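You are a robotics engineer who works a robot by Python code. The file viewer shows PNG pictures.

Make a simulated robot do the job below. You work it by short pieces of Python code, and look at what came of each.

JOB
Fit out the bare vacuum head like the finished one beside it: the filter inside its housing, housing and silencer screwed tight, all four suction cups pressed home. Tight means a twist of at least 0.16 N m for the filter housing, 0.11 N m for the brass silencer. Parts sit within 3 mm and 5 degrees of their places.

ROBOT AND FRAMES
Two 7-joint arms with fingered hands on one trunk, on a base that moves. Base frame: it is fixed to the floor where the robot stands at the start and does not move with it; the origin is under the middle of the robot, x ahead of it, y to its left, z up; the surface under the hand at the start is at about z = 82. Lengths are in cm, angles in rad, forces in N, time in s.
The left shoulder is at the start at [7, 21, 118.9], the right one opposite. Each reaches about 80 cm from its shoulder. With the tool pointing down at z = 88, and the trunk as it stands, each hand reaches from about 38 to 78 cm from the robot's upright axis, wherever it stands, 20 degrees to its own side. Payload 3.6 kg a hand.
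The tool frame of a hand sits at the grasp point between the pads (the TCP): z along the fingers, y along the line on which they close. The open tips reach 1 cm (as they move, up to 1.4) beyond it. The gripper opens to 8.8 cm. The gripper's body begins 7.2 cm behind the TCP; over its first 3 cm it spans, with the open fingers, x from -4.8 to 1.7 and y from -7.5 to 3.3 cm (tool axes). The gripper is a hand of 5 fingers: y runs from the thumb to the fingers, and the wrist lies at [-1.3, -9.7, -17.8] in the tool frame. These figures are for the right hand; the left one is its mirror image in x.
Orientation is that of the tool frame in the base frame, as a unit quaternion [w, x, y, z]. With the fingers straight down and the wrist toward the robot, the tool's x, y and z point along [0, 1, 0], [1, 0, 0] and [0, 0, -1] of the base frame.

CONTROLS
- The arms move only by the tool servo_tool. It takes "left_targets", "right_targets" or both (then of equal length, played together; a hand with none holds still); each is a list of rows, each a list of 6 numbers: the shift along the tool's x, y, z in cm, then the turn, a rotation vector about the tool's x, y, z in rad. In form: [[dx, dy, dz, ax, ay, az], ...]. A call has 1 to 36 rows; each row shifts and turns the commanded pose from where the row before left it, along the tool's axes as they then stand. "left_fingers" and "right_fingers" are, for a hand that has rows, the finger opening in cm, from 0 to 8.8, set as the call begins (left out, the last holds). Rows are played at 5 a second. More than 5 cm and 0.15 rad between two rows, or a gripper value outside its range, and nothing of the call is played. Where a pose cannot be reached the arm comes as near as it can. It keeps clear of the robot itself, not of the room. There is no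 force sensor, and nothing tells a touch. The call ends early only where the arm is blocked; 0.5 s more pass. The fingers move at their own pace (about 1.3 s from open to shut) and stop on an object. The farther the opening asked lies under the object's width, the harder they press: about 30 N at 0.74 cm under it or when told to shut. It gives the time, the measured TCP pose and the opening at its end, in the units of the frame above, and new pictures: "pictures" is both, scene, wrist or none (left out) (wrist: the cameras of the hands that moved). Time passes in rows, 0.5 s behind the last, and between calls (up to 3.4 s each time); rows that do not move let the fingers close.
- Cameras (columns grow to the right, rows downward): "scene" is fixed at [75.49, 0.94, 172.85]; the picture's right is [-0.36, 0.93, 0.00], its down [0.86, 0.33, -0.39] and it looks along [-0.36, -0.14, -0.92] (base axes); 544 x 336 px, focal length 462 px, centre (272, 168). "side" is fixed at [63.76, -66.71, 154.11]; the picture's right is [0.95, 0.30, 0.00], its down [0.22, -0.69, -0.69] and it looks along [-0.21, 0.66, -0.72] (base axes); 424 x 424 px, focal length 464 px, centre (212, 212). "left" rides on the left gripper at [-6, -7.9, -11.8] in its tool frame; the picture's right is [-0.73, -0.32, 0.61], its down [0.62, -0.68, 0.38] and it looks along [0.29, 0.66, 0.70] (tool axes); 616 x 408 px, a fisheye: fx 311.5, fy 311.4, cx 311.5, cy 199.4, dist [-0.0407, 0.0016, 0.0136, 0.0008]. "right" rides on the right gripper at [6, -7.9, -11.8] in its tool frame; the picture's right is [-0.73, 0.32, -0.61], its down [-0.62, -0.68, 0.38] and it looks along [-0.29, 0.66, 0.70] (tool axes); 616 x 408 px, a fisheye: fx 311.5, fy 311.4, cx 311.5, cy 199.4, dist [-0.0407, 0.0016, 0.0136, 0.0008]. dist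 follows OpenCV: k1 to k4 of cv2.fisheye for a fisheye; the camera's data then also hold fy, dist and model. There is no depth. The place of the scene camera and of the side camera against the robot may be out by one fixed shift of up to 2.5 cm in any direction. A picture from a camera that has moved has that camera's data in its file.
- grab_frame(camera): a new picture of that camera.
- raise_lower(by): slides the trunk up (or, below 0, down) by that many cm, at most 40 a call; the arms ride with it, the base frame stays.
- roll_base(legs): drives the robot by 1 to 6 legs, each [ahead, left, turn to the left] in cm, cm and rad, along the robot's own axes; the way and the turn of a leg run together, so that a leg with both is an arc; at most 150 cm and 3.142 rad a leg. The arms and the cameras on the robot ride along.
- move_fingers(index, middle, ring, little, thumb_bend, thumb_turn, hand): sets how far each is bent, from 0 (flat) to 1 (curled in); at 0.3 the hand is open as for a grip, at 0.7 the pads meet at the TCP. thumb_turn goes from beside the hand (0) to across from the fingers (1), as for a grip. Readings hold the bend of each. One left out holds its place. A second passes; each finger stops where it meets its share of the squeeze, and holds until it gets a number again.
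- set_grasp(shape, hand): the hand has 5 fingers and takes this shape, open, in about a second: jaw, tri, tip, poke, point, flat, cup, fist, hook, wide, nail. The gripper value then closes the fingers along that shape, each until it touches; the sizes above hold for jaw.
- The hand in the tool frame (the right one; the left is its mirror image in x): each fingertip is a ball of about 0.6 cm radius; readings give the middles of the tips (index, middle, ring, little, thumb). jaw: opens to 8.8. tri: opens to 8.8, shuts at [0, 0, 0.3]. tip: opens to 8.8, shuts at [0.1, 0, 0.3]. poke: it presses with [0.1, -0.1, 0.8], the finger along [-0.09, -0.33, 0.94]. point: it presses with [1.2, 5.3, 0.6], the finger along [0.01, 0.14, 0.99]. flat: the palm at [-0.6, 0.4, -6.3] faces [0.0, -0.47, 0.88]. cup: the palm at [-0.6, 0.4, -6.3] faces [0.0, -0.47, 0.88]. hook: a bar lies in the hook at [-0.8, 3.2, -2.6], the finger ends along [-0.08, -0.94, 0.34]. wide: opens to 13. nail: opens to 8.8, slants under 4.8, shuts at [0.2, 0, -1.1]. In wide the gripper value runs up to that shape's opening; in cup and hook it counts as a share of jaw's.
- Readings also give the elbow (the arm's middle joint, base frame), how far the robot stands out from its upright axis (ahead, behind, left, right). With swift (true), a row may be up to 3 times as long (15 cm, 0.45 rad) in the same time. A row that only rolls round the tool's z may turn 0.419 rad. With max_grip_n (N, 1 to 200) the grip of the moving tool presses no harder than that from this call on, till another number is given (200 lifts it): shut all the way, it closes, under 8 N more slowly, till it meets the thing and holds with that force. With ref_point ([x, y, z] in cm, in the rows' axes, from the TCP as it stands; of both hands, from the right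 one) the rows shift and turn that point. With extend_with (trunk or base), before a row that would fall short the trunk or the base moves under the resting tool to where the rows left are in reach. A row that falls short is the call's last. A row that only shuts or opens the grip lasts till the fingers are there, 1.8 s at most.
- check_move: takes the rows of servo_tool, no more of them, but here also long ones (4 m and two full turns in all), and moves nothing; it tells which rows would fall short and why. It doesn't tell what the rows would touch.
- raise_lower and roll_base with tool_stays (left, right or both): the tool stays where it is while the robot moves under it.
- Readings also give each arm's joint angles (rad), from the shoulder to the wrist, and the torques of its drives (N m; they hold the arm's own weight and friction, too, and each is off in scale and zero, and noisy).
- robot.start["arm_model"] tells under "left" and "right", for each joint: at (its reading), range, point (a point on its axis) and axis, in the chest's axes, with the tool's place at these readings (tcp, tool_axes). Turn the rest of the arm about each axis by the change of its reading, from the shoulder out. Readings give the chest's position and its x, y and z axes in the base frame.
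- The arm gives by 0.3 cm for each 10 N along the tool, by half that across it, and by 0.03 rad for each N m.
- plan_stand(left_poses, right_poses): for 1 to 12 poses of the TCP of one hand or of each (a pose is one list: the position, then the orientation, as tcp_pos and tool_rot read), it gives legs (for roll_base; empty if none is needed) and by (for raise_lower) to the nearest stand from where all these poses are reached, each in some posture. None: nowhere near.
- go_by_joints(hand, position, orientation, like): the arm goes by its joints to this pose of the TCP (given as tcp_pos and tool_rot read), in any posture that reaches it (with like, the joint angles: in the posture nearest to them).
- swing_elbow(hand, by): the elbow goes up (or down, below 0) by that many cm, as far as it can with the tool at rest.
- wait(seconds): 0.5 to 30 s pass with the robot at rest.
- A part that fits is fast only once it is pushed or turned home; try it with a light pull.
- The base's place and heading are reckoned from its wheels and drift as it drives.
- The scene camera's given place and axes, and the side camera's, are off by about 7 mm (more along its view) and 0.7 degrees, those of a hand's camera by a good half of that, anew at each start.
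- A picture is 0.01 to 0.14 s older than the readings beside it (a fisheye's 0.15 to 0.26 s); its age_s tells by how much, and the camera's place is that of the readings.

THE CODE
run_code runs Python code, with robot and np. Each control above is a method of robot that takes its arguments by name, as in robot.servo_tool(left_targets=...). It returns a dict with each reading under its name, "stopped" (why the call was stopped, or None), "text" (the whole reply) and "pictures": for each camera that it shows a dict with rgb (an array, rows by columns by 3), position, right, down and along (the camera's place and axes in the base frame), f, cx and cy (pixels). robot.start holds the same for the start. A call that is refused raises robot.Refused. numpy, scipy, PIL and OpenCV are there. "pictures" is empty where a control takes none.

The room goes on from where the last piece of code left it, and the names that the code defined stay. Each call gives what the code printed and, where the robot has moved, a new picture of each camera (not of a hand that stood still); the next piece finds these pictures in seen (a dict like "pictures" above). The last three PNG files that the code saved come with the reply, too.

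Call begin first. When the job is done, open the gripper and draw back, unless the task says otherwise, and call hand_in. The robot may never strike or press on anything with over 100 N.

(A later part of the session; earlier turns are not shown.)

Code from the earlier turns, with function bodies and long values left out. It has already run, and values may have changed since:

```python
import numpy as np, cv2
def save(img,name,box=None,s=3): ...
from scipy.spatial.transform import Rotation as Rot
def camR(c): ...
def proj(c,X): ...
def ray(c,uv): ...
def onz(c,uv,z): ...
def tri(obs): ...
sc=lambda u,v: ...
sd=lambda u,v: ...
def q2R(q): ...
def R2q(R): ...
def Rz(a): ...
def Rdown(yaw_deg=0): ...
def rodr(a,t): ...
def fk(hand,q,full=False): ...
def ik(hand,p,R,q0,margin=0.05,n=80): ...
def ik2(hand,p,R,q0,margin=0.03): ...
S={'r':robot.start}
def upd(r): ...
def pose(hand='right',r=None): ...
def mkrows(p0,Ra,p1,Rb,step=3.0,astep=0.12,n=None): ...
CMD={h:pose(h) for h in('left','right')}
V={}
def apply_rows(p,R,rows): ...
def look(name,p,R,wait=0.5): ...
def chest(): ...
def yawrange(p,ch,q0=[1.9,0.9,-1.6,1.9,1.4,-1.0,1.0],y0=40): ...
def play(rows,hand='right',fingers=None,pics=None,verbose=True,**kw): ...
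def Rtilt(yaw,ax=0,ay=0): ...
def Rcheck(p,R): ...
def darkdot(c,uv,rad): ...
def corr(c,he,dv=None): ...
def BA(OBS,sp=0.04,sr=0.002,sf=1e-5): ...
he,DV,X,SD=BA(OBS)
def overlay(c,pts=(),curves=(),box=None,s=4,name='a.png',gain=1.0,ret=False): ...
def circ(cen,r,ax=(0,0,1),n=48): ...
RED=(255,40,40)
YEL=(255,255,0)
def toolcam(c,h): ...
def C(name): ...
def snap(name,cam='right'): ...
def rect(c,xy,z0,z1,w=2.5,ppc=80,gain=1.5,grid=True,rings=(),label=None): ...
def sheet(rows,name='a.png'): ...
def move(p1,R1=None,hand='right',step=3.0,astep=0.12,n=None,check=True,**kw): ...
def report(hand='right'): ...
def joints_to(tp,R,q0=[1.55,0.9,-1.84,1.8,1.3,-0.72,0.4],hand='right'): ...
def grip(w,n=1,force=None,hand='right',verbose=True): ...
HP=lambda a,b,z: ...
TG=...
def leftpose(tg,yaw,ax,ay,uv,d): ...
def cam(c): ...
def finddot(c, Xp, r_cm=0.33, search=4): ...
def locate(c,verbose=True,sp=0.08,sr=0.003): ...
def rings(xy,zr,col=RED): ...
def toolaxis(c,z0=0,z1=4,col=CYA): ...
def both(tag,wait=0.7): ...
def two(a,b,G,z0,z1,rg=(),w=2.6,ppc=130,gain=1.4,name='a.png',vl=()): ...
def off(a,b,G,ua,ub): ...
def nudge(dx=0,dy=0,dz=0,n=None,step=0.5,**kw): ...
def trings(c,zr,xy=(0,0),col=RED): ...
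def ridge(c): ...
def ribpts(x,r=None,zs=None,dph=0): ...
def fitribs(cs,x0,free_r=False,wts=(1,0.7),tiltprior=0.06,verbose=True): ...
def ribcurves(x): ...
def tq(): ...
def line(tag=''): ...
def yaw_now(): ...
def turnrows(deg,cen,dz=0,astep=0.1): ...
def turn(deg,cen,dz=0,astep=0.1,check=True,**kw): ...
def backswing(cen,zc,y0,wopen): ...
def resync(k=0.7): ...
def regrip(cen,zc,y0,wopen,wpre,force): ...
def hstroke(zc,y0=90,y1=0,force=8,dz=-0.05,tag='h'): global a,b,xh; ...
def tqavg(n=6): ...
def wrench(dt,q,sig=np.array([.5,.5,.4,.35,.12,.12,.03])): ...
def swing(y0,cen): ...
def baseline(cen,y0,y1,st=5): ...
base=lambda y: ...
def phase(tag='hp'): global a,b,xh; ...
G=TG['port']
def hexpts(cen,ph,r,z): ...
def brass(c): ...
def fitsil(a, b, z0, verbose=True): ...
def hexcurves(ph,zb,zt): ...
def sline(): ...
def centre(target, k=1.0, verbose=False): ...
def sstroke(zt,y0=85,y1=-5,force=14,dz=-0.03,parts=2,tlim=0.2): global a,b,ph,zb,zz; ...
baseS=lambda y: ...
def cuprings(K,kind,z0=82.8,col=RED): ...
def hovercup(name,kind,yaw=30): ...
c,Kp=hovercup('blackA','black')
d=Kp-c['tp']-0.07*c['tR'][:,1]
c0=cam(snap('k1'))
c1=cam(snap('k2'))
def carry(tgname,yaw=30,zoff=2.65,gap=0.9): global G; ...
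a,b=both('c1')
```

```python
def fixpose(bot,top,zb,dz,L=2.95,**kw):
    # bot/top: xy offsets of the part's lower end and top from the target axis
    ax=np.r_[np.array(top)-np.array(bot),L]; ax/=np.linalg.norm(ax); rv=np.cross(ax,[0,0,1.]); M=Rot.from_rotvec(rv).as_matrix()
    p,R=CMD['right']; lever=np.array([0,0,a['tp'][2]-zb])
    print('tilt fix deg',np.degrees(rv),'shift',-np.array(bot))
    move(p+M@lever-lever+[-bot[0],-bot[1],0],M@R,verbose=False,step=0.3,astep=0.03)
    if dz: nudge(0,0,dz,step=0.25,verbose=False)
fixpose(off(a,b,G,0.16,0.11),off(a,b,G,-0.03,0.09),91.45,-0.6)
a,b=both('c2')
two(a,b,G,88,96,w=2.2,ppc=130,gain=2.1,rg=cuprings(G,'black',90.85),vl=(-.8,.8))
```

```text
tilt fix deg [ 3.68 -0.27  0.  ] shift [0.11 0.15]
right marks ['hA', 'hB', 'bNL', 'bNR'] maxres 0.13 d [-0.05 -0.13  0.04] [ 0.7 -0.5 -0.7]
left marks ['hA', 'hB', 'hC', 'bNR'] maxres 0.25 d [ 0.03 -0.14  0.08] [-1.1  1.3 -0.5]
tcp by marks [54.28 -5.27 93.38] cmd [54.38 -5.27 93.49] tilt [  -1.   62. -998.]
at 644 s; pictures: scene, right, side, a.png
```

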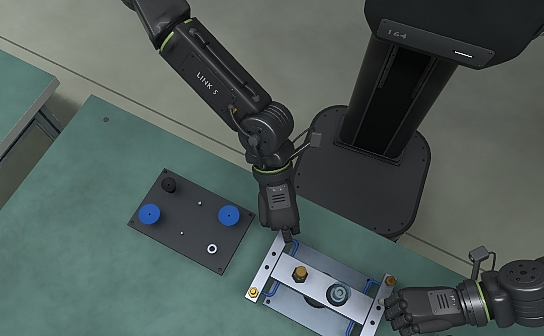

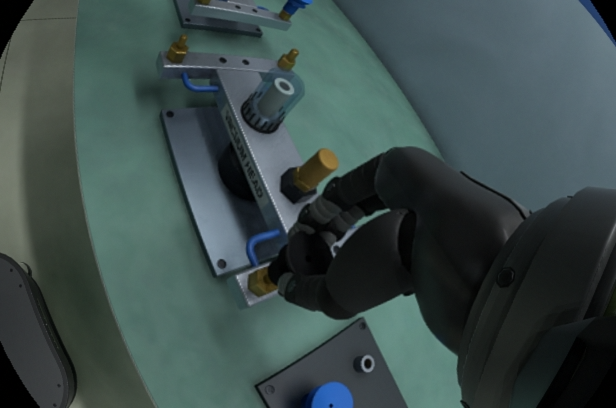

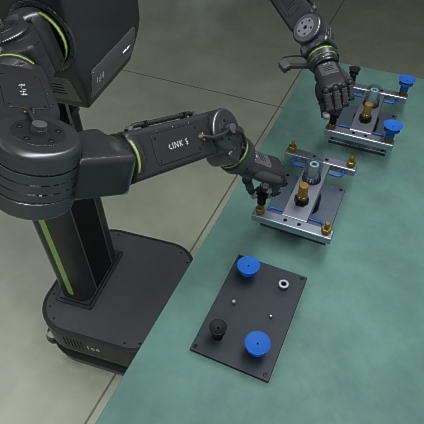

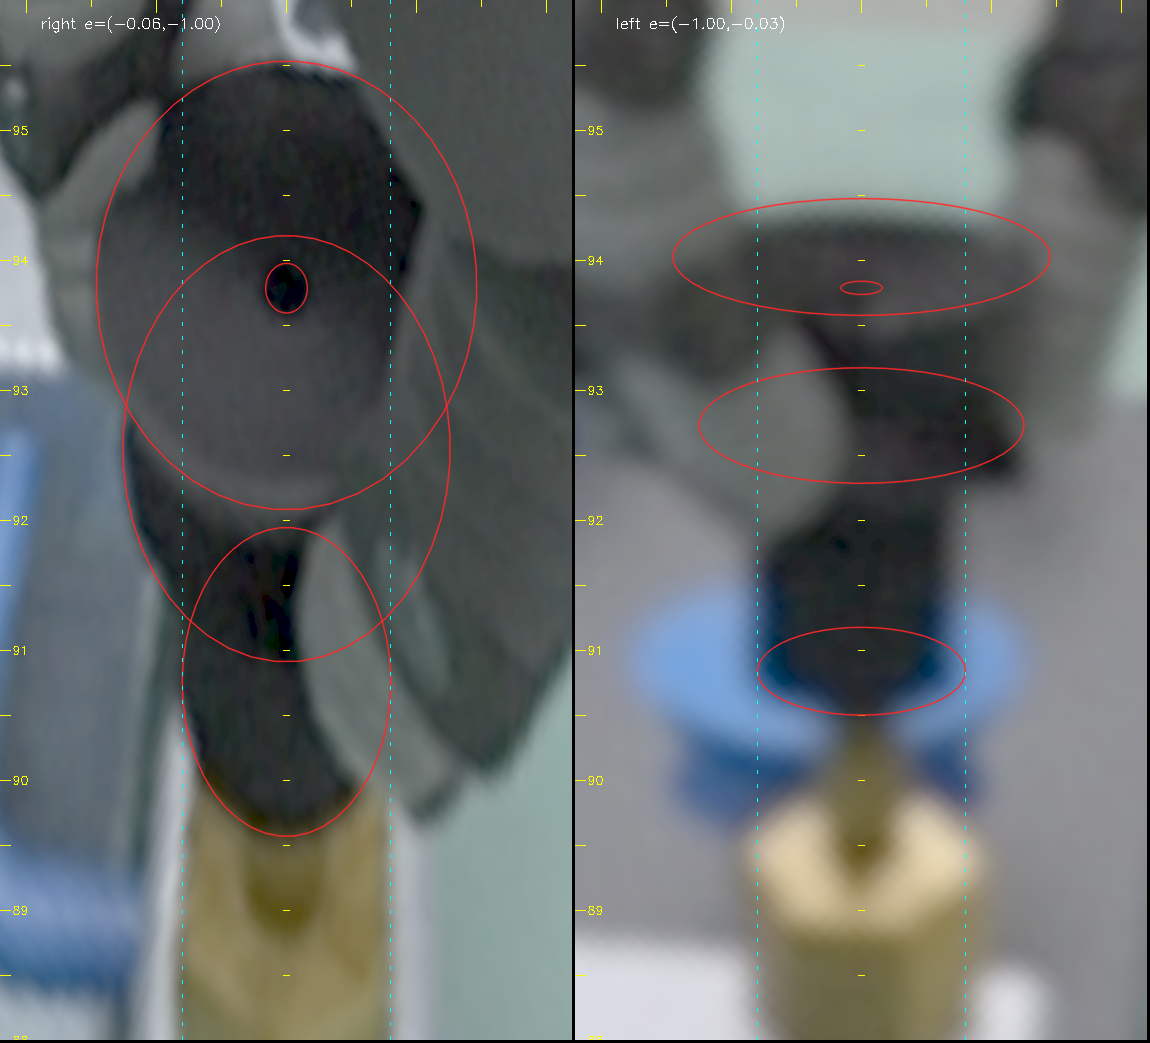

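```python
def descend(total,step=0.15,flim=5,t0=None):
    if t0 is None: t0=(tq()+tqavg(1)[0])/2
    d=0
    while d<total-1e-6:
        nudge(0,0,-step,n=2,verbose=False); d+=step
        w,_=wrench(tq()-t0,np.array(S['r']['right_joint angles'])); p=pose()[0]
        print('d %.2f z %.2f errz %.2f F %s w %.2f tipz %s'%(d,p[2],p[2]-CMD['right'][0][2],w[:3].round(1),S['r']['right_width'],np.array(S['r']['right_fingertips'])[[0,1,4],2]))
        if w[2]<-flim or np.linalg.norm(w[:2])>6: break
    return t0
nudge(-0.08,0,0,verbose=False)
t0=descend(1.05,flim=4)
a,b=both('c3')
two(a,b,G,87.5,95,w=2.2,ppc=130,gain=2.1,rg=cuprings(G,'black',89.9),vl=(-.8,.8))
```

```text
d 0.15 z 93.39 errz 0.05 F [ 1.2  0.3 -1.6] w 1.58 tipz [0.22 0.32 0.21]
d 0.30 z 93.19 errz -0.00 F [ 0.9  1.1 -2.1] w 1.60 tipz [0.31 0.39 0.21]
d 0.45 z 93.16 errz 0.12 F [ 0.5  0.2 -2.3] w 1.60 tipz [0.31 0.39 0.21]
d 0.60 z 92.98 errz 0.09 F [ 0.8  1.3 -2.7] w 1.60 tipz [0.31 0.39 0.21]
d 0.75 z 92.76 errz 0.02 F [ 0.1  0.8 -2.7] w 1.60 tipz [0.31 0.3  0.21]
d 0.90 z 92.73 errz 0.14 F [ 0.6  0.4 -4.1] w 1.56 tipz [0.3  0.3  0.21]
right marks ['hA', 'hB', 'bNL', 'bNR'] maxres 0.1 d [ 0.01 -0.1   0.02] [ 0.1 -0.4 -1. ]
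left marks ['hA', 'hB', 'hC', 'bNR'] maxres 0.23 d [ 0.03 -0.14  0.08] [-1.1  1.3 -0.4]
tcp by marks [54.2  -5.29 92.87] cmd [54.3  -5.27 92.59] tilt [  -1.   62. -998.]
at 650 s; pictures: scene, right, side, a.png
```

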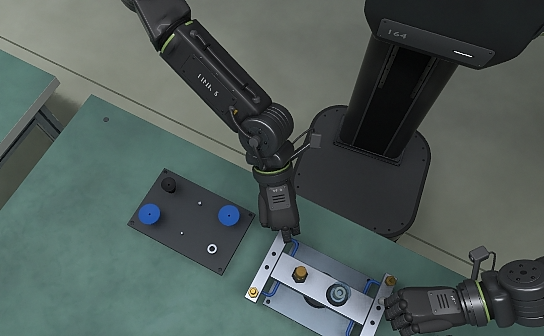

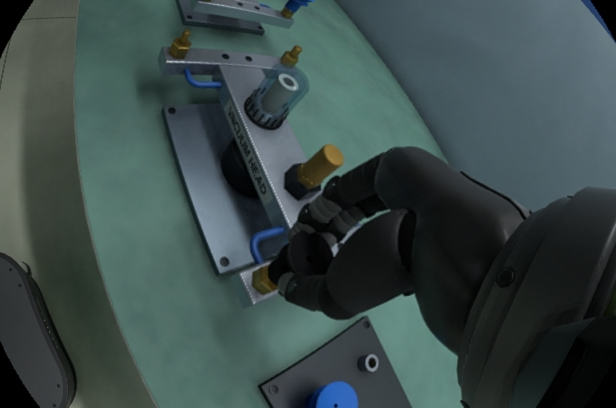

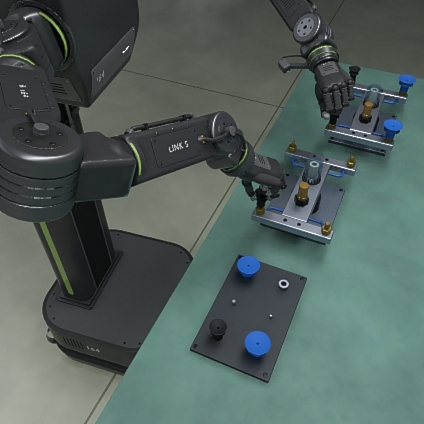

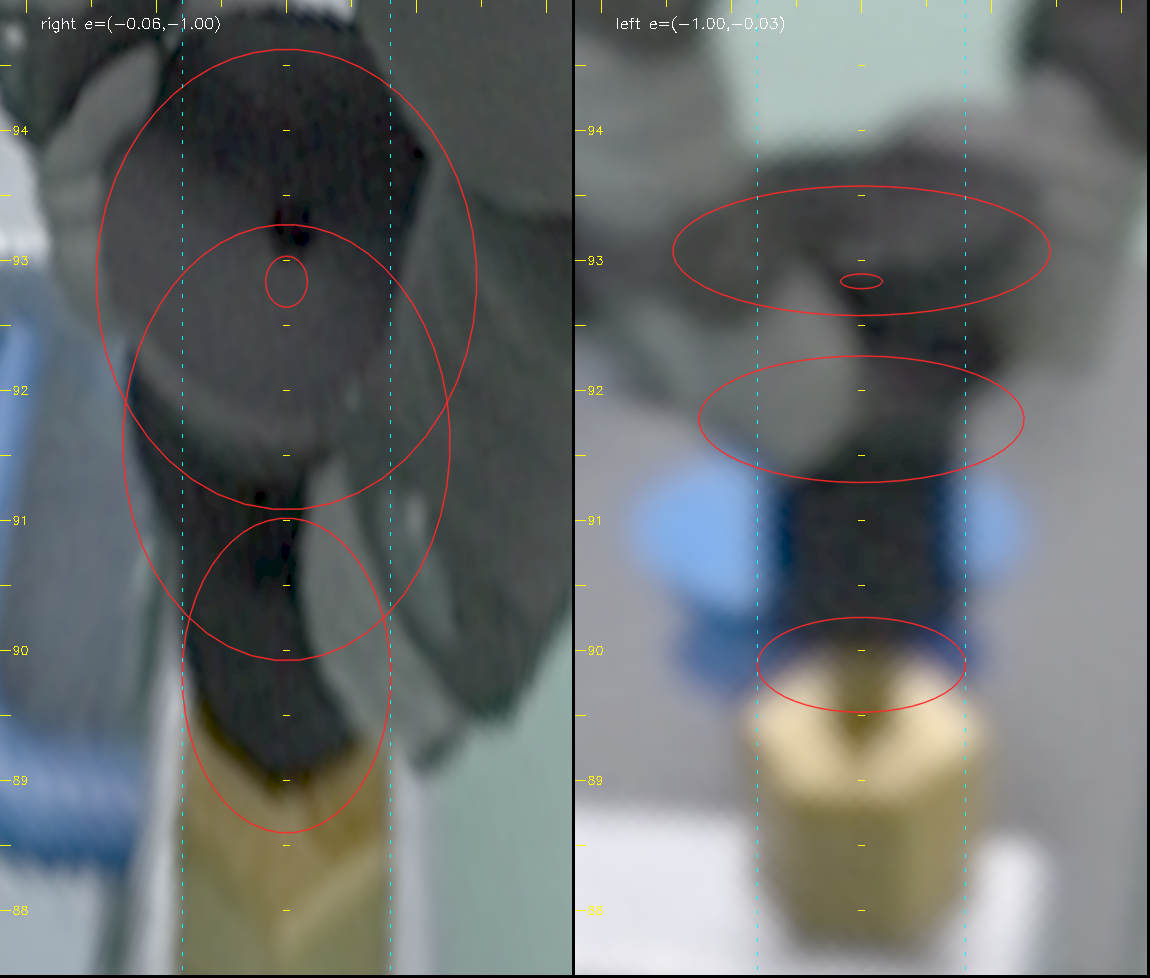

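```python
grip(0,force=16)
t0=descend(1.4,step=0.2,flim=14,t0=t0)
a,b=both('c4')
two(a,b,G,87.5,95,w=2.2,ppc=130,gain=2.1,rg=cuprings(G,'black',89.35),vl=(-.8,.8))
```

```text
w 0 -> 1.5 bend [0.64, 0.63, 1.0, 1.0, 0.63, 1.0] tips [[0.71, 1.14, 0.29], [-0.69, 1.41, 0.25], [-2.17, -0.4, -5.46], [-3.1, -0.55, -5.92], [-0.06, -1.44, 0.15]]
d 0.20 z 92.59 errz 0.20 F [ 0.5  0.4 -4.5] w 1.48 tipz [0.2  0.25 0.24]
d 0.40 z 92.54 errz 0.35 F [ 0.6  0.5 -5.9] w 1.48 tipz [0.2  0.25 0.24]
d 0.60 z 92.36 errz 0.37 F [-0.1  0.5 -7.5] w 1.55 tipz [0.2  0.25 0.17]
d 0.80 z 92.34 errz 0.55 F [  2.5   2.3 -11.3] w 1.57 tipz [0.26 0.28 0.17]
d 1.00 z 92.30 errz 0.71 F [  0.8   0.6 -11.7] w 1.58 tipz [0.26 0.14 0.17]
d 1.20 z 91.99 errz 0.60 F [ 1.3 -0.1 -9. ] w 1.43 tipz [0.31 0.14 0.18]
d 1.40 z 91.88 errz 0.69 F [  2.5   2.2 -12.5] w 1.64 tipz [0.25 0.14 0.18]
right marks ['hA', 'hB', 'bNL', 'bNR'] maxres 0.1 d [-0.12 -0.05 -0.04] [-0.2  1.2  0.3]
left marks ['hA', 'hB', 'hC', 'bNR'] maxres 0.29 d [-0.04 -0.14  0.12] [-2.1  2.8 -2.1]
tcp by marks [54.22 -5.22 91.84] cmd [54.3  -5.27 91.19] tilt [   3.   63. -998.]
at 656 s; pictures: scene, right, side, a.png
```

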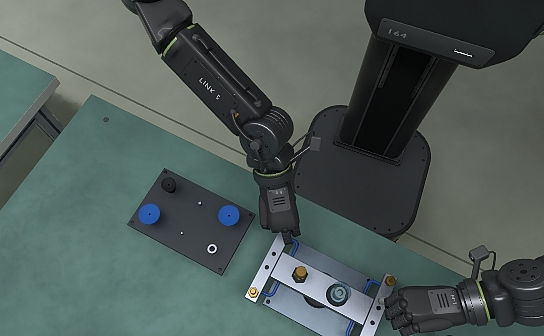

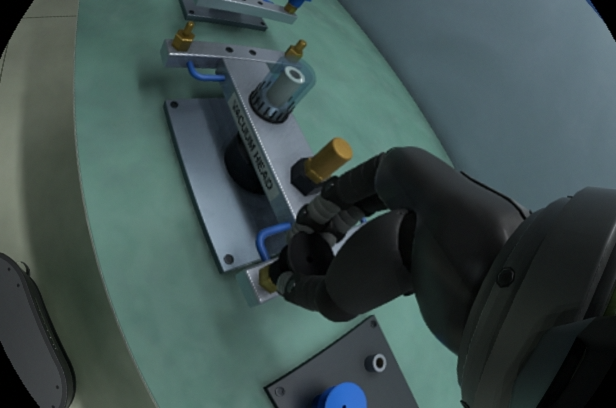

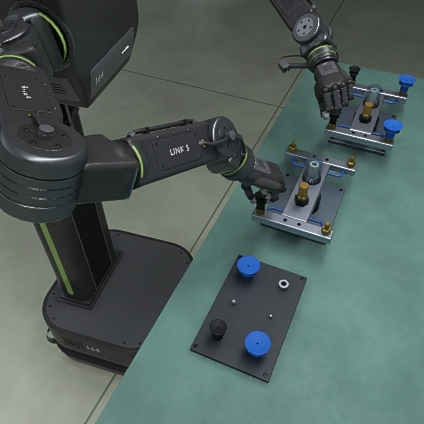

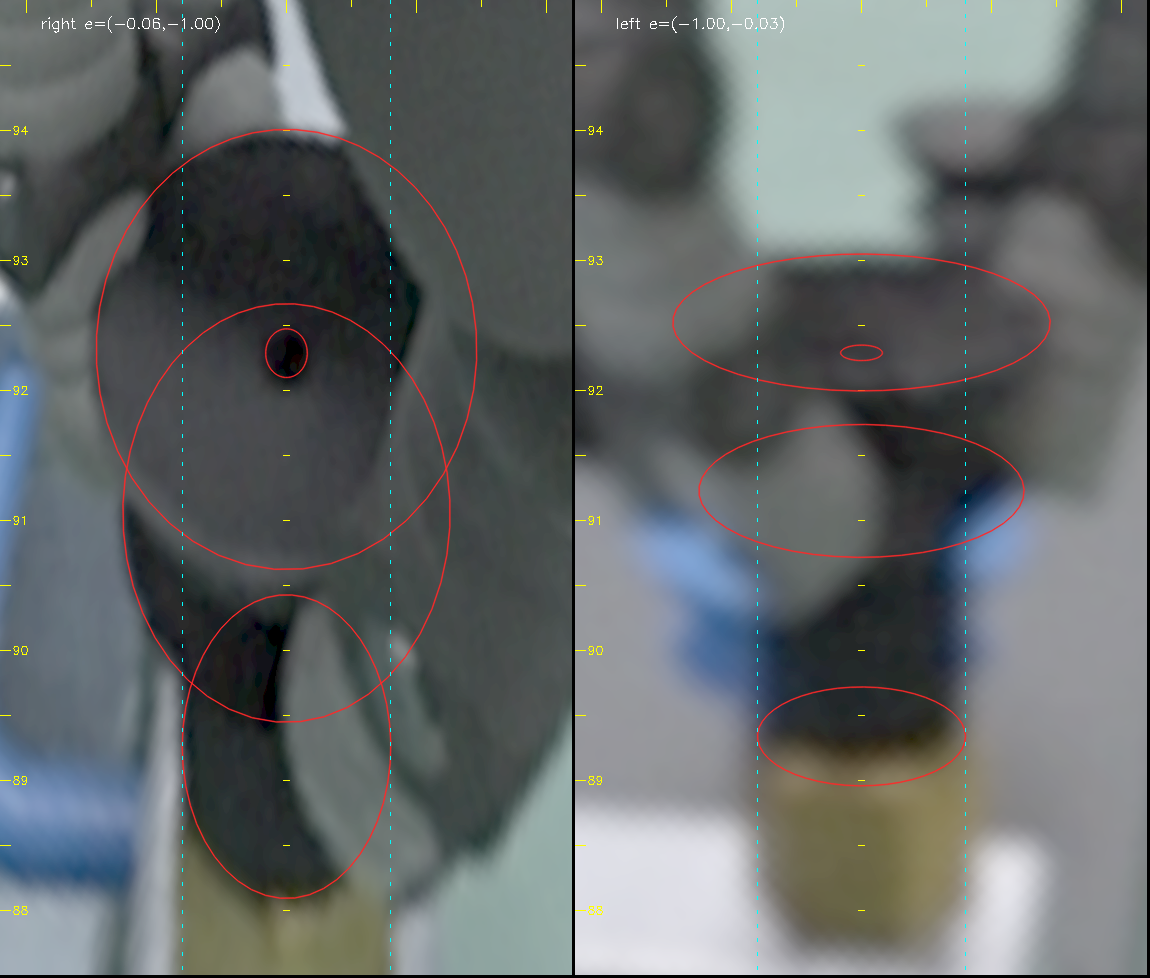

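```python
t0=descend(0.6,step=0.2,flim=19,t0=t0)
a,b=both('c5',0.5); u=darkdot(a,proj(a,[G[0],G[1],92.3]),5); 
def axisz(c,u,G):
    o,d=ray(c,u); t=((G[:2]-o[:2])@d[:2])/(d[:2]@d[:2]); Y=o+t*d; return Y[2],np.cross(d[:2]/np.linalg.norm(d[:2]),Y[:2]-G[:2])
print('dimple under load',axisz(a,u,G))
def release(wopen):
    e=pose()[0][2]-CMD['right'][0][2]
    nudge(0,0,max(0,e-0.15),step=0.25,verbose=False); line('unloaded')
    grip(wopen,verbose=False); nudge(0,0,3.0,step=0.8,verbose=False); resync()
    move([G[0],G[1],95.5],Rdown(30),verbose=False)
release(4.6)
a,b=both('c6'); u=darkdot(a,proj(a,[G[0],G[1],92.3]),5); print('dimple',axisz(a,u,G))
two(a,b,G,87.5,95,w=2.2,ppc=130,gain=2.1,rg=cuprings(G,'black',89.35))
```

```text
d 0.20 z 91.85 errz 0.86 F [  1.3   1.4 -15.1] w 1.65 tipz [0.31 0.14 0.18]
d 0.40 z 91.71 errz 0.92 F [  1.5   0.3 -21. ] w 1.60 tipz [0.28 0.14 0.18]
right marks ['hA', 'hB', 'bNL', 'bNR'] maxres 0.1 d [-0.19  0.   -0.01] [1.3 0.5 0.8]
left marks ['hA', 'hB', 'hC', 'bNR', 'bFL'] maxres 3.98 d [-0.09 -0.08 -0.04] [-2.5 -3.5 -3.8]
tcp by marks [54.21 -5.2  91.82] cmd [54.3  -5.27 90.79] tilt [   5.   65. -998.]
dimple under load (np.float64(92.35239961512545), array(-0.01))
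unloaded zc=91.56 err=[-0.08  0.06  0.22] rerr=[-0.  7.  4.] w=1.55 tq=[ 5.6  -1.2   3.35 -0.39 -0.31 -0.22 -0.03] tipz=[0.28 0.14 0.18]
right marks ['hA', 'hB', 'hD', 'bNL', 'bNR'] maxres 0.12 d [-0.05  0.16  0.01] [1.6 1.1 0.9]
left marks ['hA', 'hB', 'hC', 'bNR'] maxres 0.25 d [ 0.06 -0.06  0.08] [-1.3  1.   0.6]
tcp by marks [54.32 -5.28 95.59] cmd [54.29 -5.25 95.5 ] tilt [   -0.     2. -1000.]
dimple (np.float64(92.30035321010885), array(-0.02))
at 664 s; pictures: scene, right, side, a.png
```

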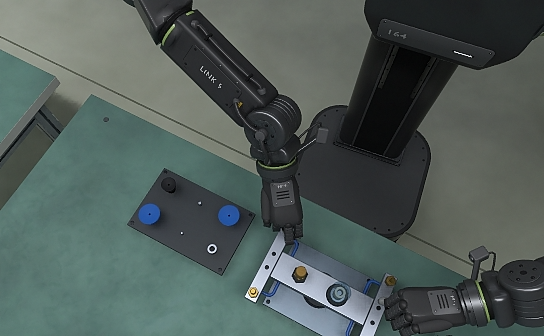

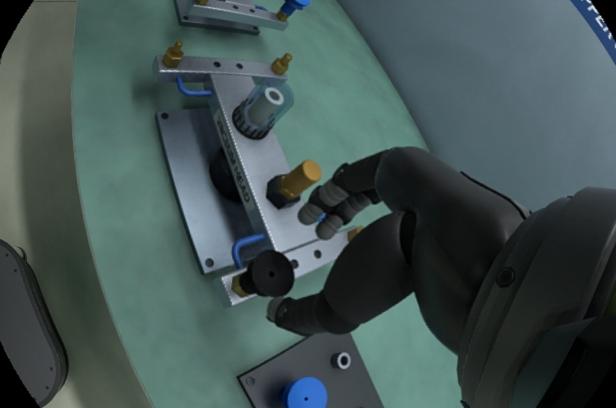

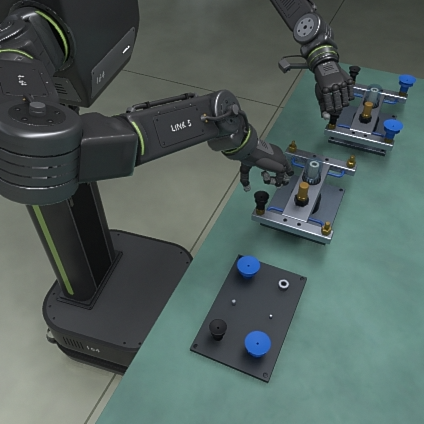

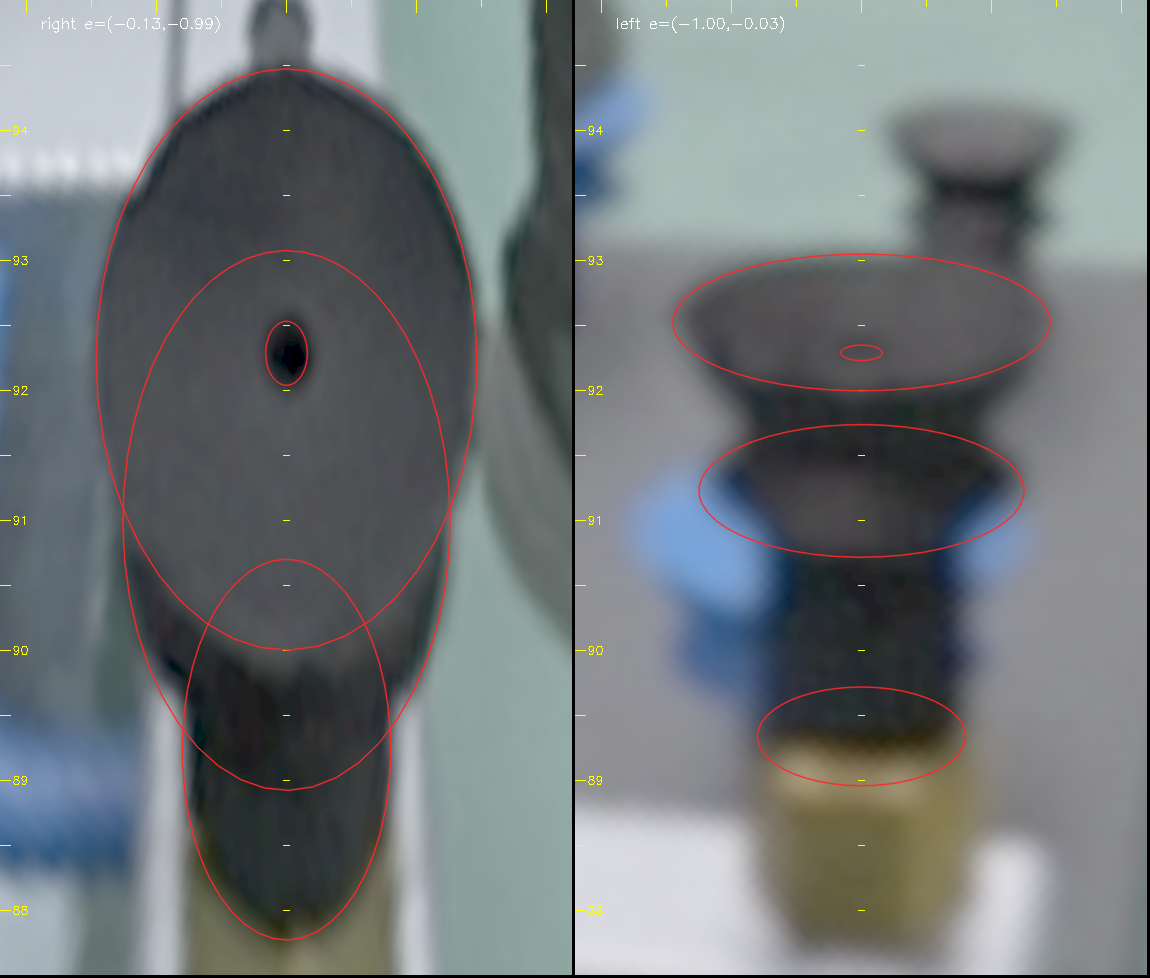

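```python
def pickcup(name,kind,yaw=30):
    c,Kp=hovercup(name,kind,yaw)
    Km=0.5*Kp+0.5*X[name]; d=Km-0.5*(c['tp']+pose()[0])-0.05*c['tR'][:,1]; print(d)
    nudge(d[0],d[1],85.45-0.5*(c['tp'][2]+pose()[0][2]),step=0.6)
    upd(robot.wait(seconds=0.5)); c0=cam(snap('k1'))
    grip({'black':3.3,'blue':4.4}[kind],verbose=False); grip(0,force=7); upd(robot.wait(seconds=0.5)); line()
    c1=cam(snap('k2'))
pickcup('blueB','blue')
carry('n2',gap=0.7)
a,b=both('d1')
sheet([[overlay(V[k],box=(235,185,375,325),s=3,gain=1.5,ret=True) for k in('k1','k2','k3','d1R')]],'b.png')
two(a,b,G,88,96.5,w=2.6,ppc=120,gain=1.6,rg=cuprings(G,'blue',91.25)+[(90.55,.4,YEL)],vl=(-.95,.95))
```

```text
t=670.5 p=[ 60.42 -31.56  87.81] err=[0.1  0.09 0.01] rerr=[1. 2. 3.] w=5.43 q=[ 1.65  1.26 -2.08  1.52  1.95 -0.53 -0.51]
cup seen at [ 60.36 -31.76  85.74] tcp [ 60.39 -31.68  87.88]
[-0.11 -0.11 -2.1 ]
t=671.7 p=[ 60.27 -31.78  85.5 ] err=[ 0.06 -0.03  0.09] rerr=[3. 1. 3.] w=5.43 q=[ 1.63  1.23 -2.13  1.49  2.02 -0.47 -0.58]
w 0 -> 2.93 bend [0.58, 0.58, 0.97, 0.98, 0.55, 1.0] tips [[0.68, 1.85, 0.27], [-0.73, 1.87, 0.37], [-2.11, -0.63, -4.91], [-2.9, -0.57, -5.38], [-0.01, -2.06, 0.18]]
 zc=85.41 err=[ 0.08 -0.01  0.08] rerr=[3. 1. 3.] w=2.88 tq=[ 6.2  -0.36  5.12 -0.04  0.07  0.26  0.06] tipz=[0.27 0.37 0.18]
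lifted zc=87.41 err=[-0.01  0.07  0.  ] rerr=[1. 2. 3.] w=2.88 tq=[ 6.47 -1.36  5.77 -0.11  0.15  0.28  0.04] tipz=[0.27 0.31 0.18]
t=683.2 p=[67.45 -6.67 94.  ] err=[0.05 0.12 0.1 ] rerr=[1. 2. 3.] w=2.84 q=[ 1.79  0.69 -2.12  1.6   1.41 -0.56  0.53]
right marks ['hA', 'hB', 'hC', 'hD', 'bNL', 'bFL', 'bFR'] maxres 0.17 d [ 0.08  0.05 -0.13] [-2.2  2.2  0.9]
left marks ['hA', 'hB', 'hC', 'bNR'] maxres 0.25 d [ 0.06 -0.06  0.08] [-1.1  1.1  0.4]
tcp by marks [67.51 -6.7  94.03] cmd [67.4  -6.79 93.9 ] tilt [   -3.     0. -1000.]
at 684 s; pictures: scene, right, side, b.png, a.png
```

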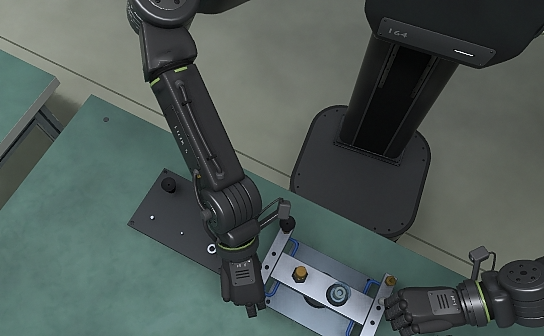

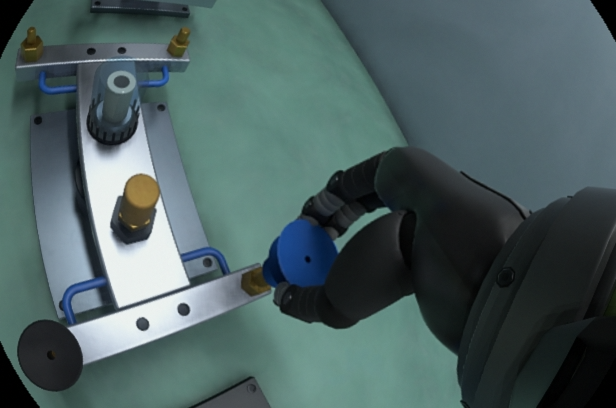

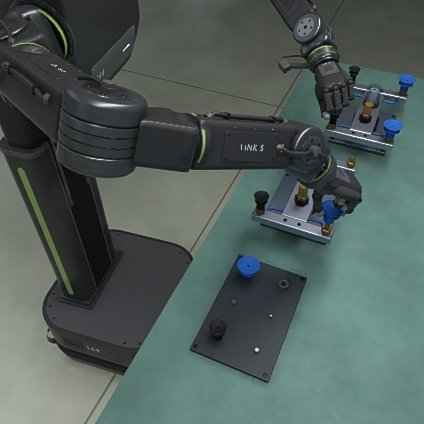

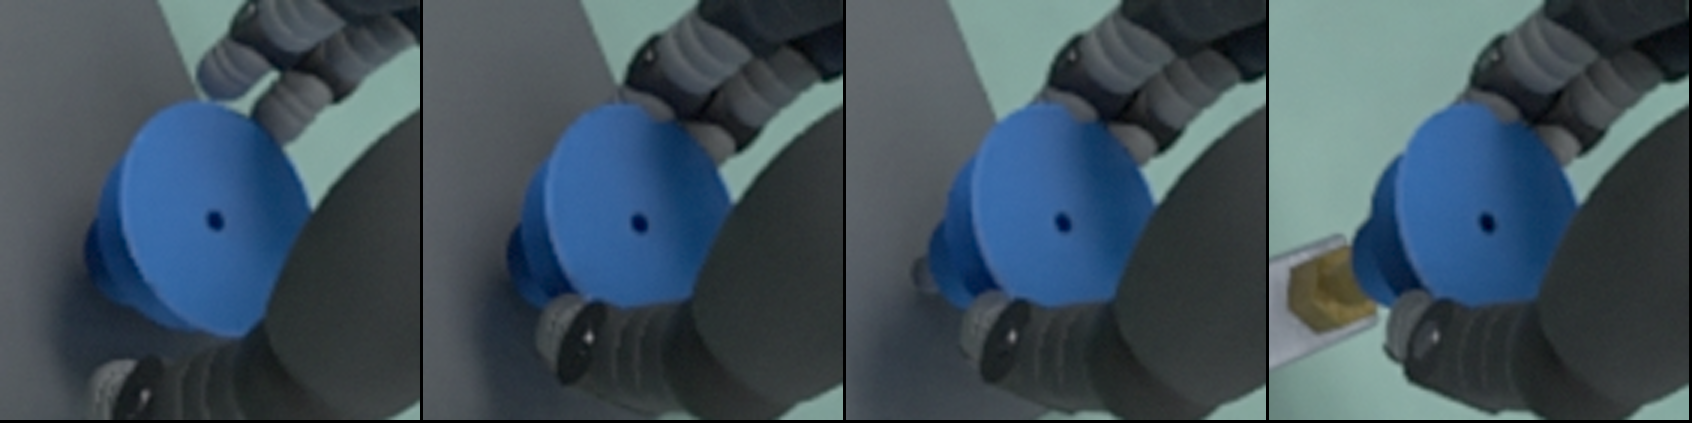

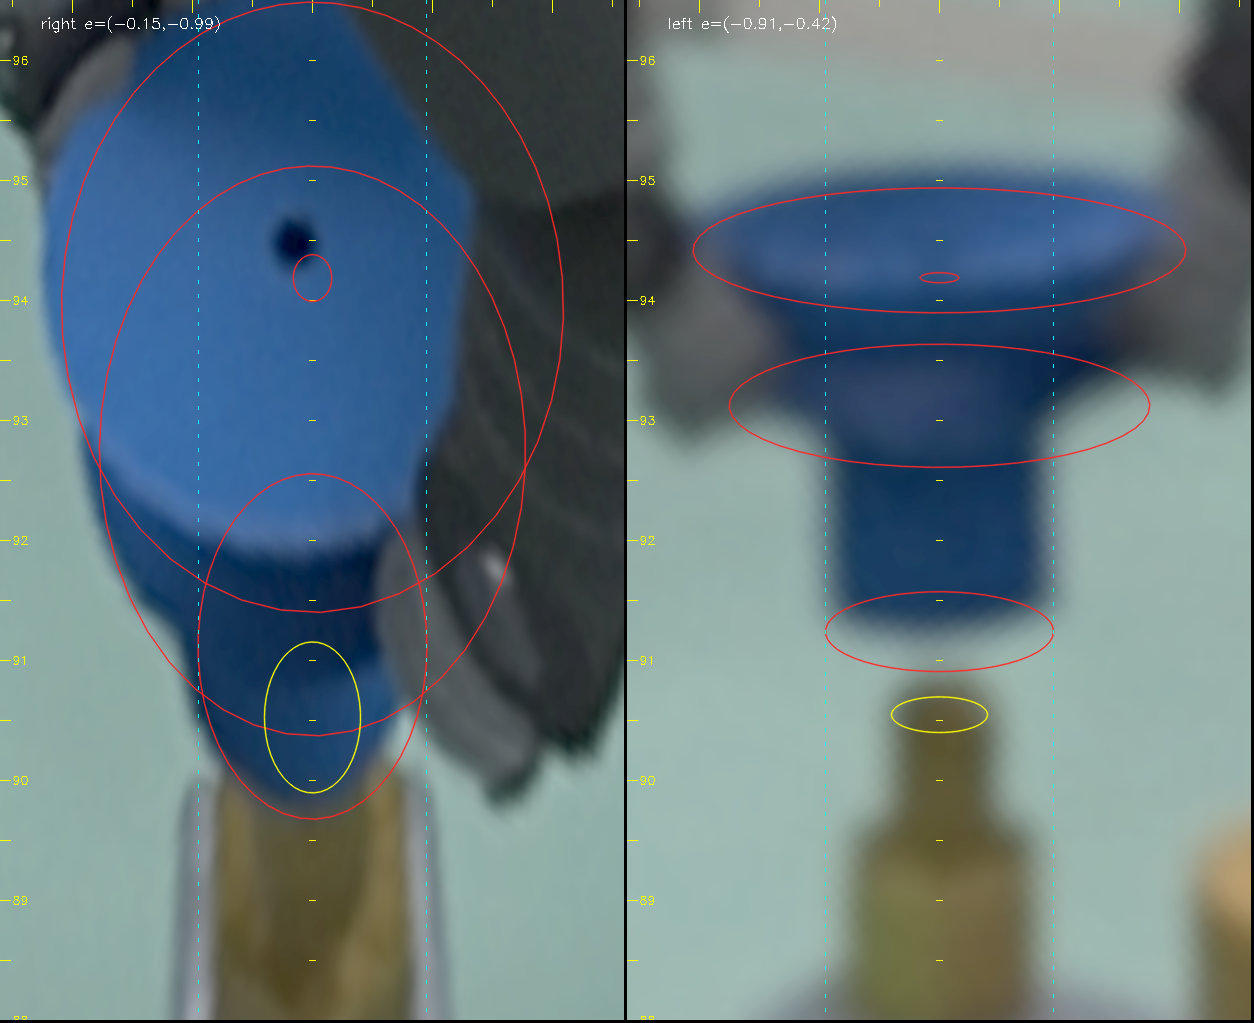

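```python
fixpose(off(a,b,G,-0.125,-0.02),off(a,b,G,-0.14,-0.09),91.48,-0.6)
a,b=both('d2')
two(a,b,G,88,96,w=2.5,ppc=120,gain=1.6,rg=cuprings(G,'blue',90.88),vl=(-.95,.95))
```

```text
tilt fix deg [ 0.08 -1.47  0.  ] shift [ 0.04 -0.13]
right marks ['hA', 'hB', 'hC', 'hD', 'bNL', 'bFL', 'bFR'] maxres 0.2 d [0.02 0.12 0.04] [-0.2  2.6  1. ]
left marks ['hA', 'hB', 'hC', 'bNR'] maxres 0.25 d [ 0.06 -0.06  0.08] [-1.1  1.   0.4]
tcp by marks [67.46 -7.   93.32] cmd [67.38 -6.92 93.3 ] tilt [   23.     3. -1000.]
at 686 s; pictures: scene, right, side, a.png
```

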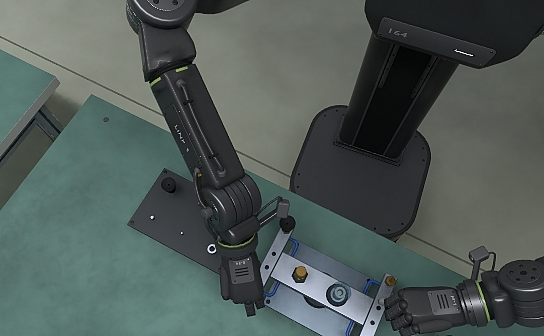

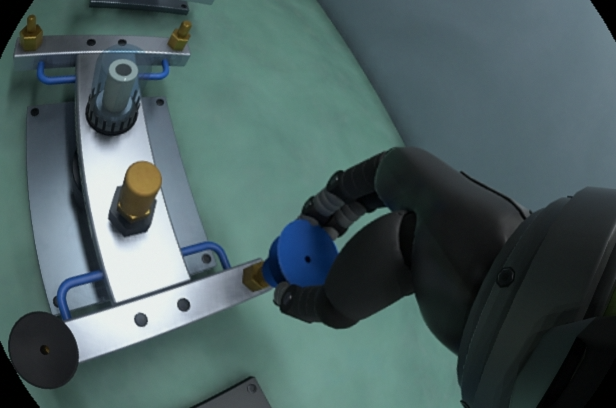

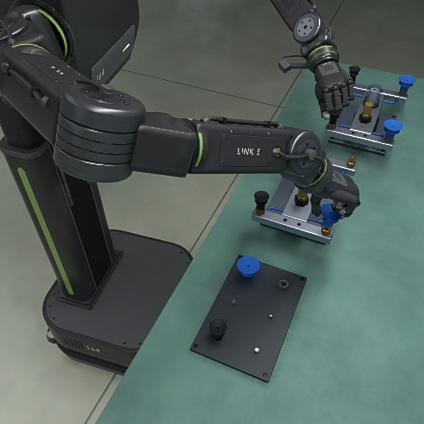

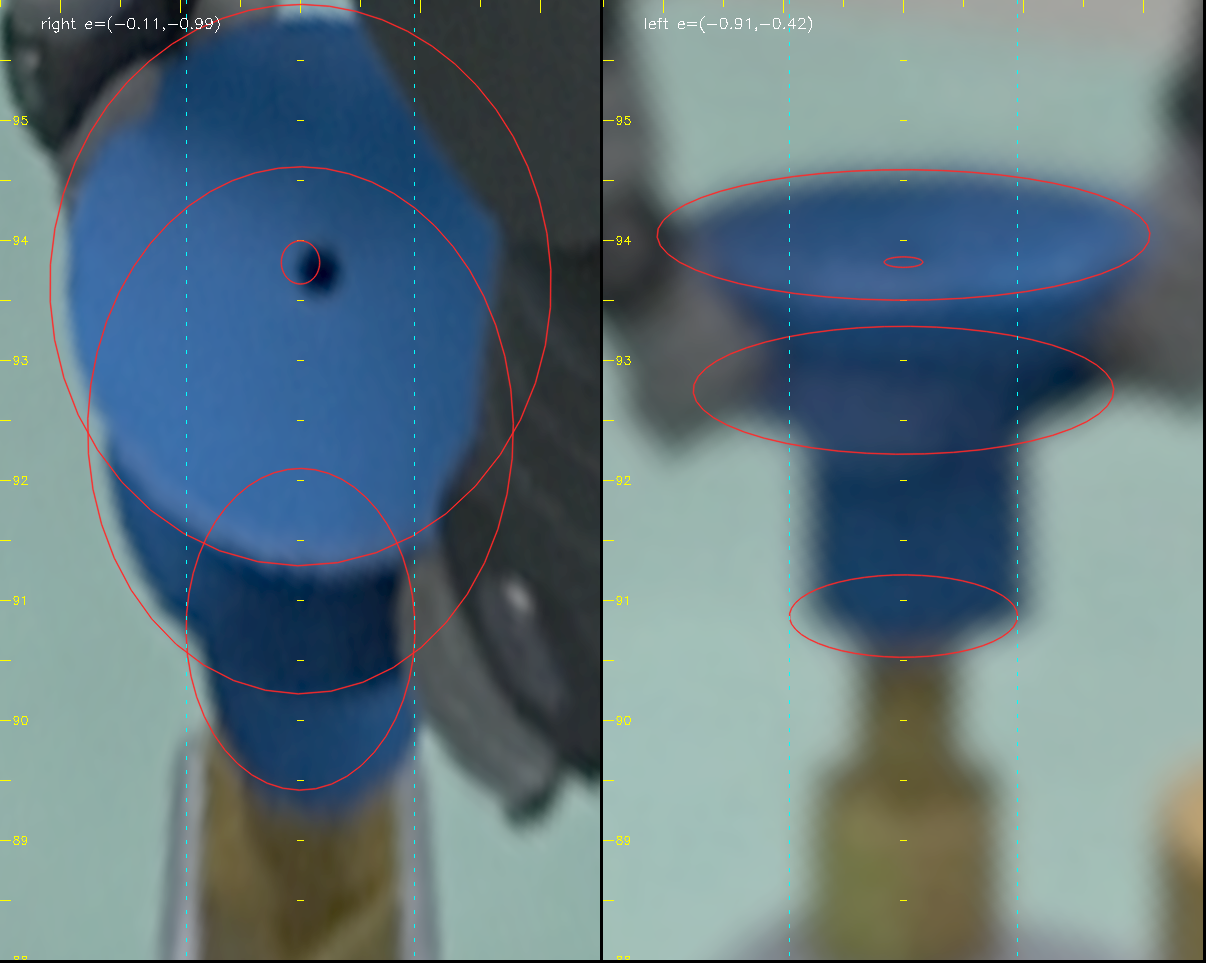

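```python
o=off(a,b,G,0.15,0.085); print(o)
nudge(-o[0],-o[1],0,verbose=False)
a,b=both('d3')
two(a,b,G,88,96,w=2.5,ppc=110,gain=1.6,rg=cuprings(G,'blue',90.88),vl=(-.95,.95))
```

```text
[-0.02 -0.15]
right marks ['hA', 'hB', 'hC', 'hD', 'bNL', 'bFL', 'bFR'] maxres 0.21 d [ 0.06  0.07 -0.07] [-1.3  4.   1.3]
left marks ['hA', 'hB', 'hC', 'bNR'] maxres 0.24 d [ 0.06 -0.06  0.08] [-1.2  1.   0.5]
tcp by marks [67.41 -6.83 93.41] cmd [67.4  -6.78 93.3 ] tilt [   23.     0. -1000.]
at 687 s; pictures: scene, side, a.png
```

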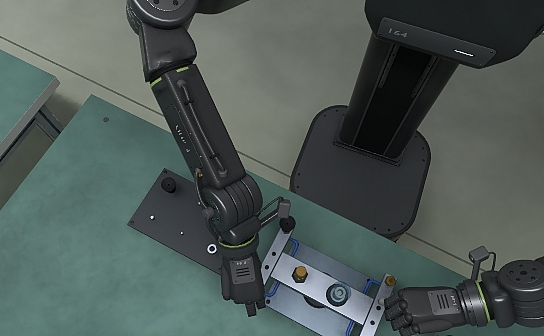

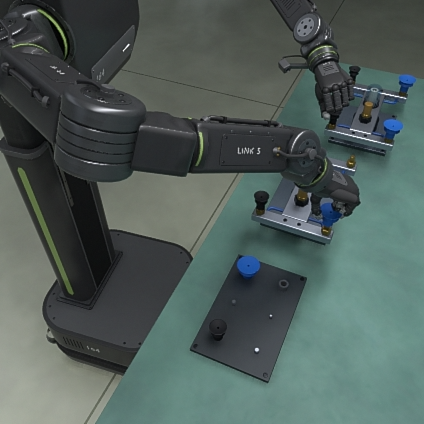

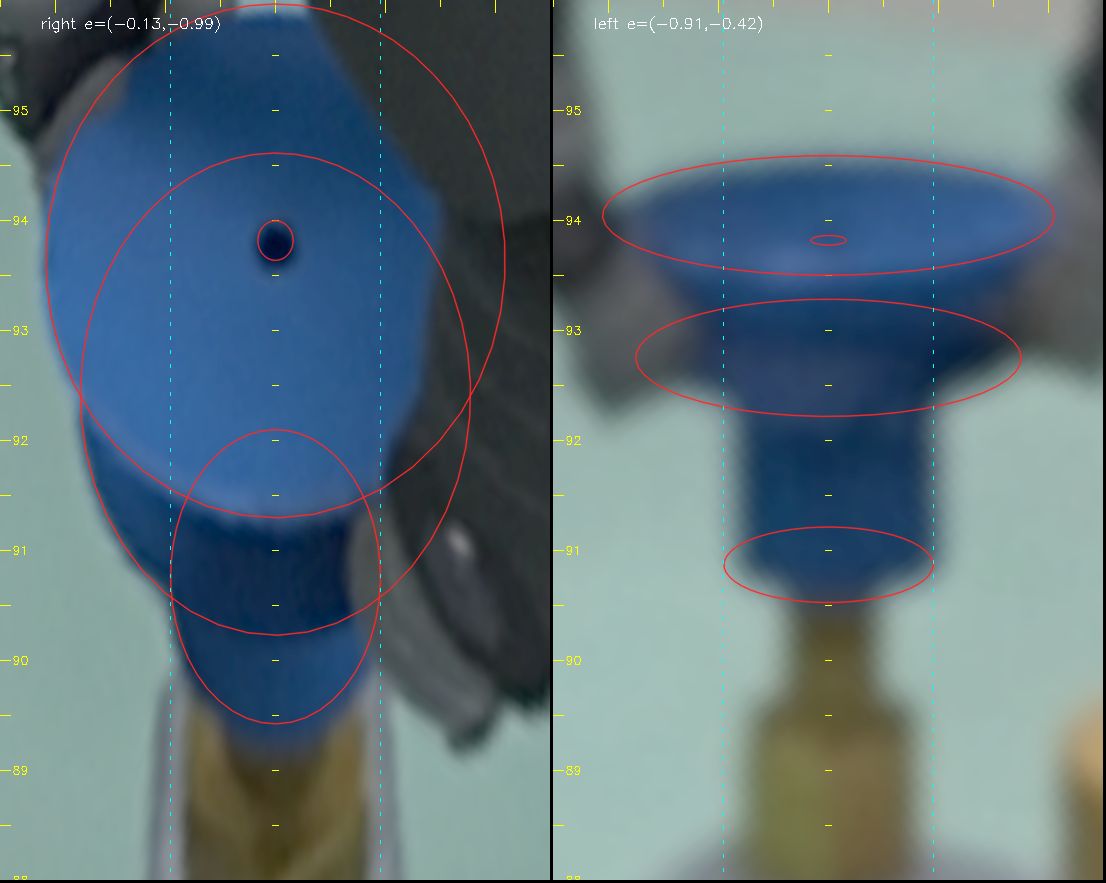

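```python
o=off(a,b,G,0.0,0.07); print(o)
nudge(-o[0],-o[1],0,verbose=False)
t0=descend(1.2,flim=4.5)
a,b=both('d4')
two(a,b,G,87.5,95.5,w=2.5,ppc=110,gain=1.6,rg=cuprings(G,'blue',90.25),vl=(-.95,.95))
```

```text
[-0.08  0.01]
d 0.15 z 93.23 errz 0.08 F [ 0.9  0.4 -0.4] w 2.86 tipz [0.27 0.36 0.18]
d 0.30 z 93.11 errz 0.11 F [ 1.   0.7 -1.2] w 2.85 tipz [0.27 0.36 0.18]
d 0.45 z 93.07 errz 0.22 F [ 0.6 -0.1 -1.6] w 2.85 tipz [0.27 0.36 0.18]
d 0.60 z 93.10 errz 0.40 F [ 1.   0.7 -3.2] w 2.90 tipz [0.28 0.24 0.19]
d 0.75 z 92.83 errz 0.28 F [ 1.5  0.1 -2.2] w 2.75 tipz [0.31 0.36 0.23]
d 0.90 z 92.76 errz 0.36 F [ 0.9 -0.3 -3. ] w 2.75 tipz [0.31 0.36 0.23]
d 1.05 z 92.73 errz 0.48 F [ 1.3  0.4 -3.6] w 2.70 tipz [0.31 0.36 0.23]
d 1.20 z 92.56 errz 0.46 F [ 1.2  0.  -3.6] w 2.69 tipz [0.31 0.36 0.23]
right marks ['hA', 'hC', 'hD', 'bNL', 'bFL', 'bFR'] maxres 0.15 d [-0.12  0.09  0.03] [0.7 2.9 2.2]
left marks ['hA', 'hB', 'hC', 'bNR'] maxres 0.24 d [ 0.05 -0.06  0.09] [-1.3  1.   0.4]
tcp by marks [67.53 -6.77 92.51] cmd [67.48 -6.79 92.1 ] tilt [   23.     3. -1000.]
at 694 s; pictures: scene, right, side, a.png
```

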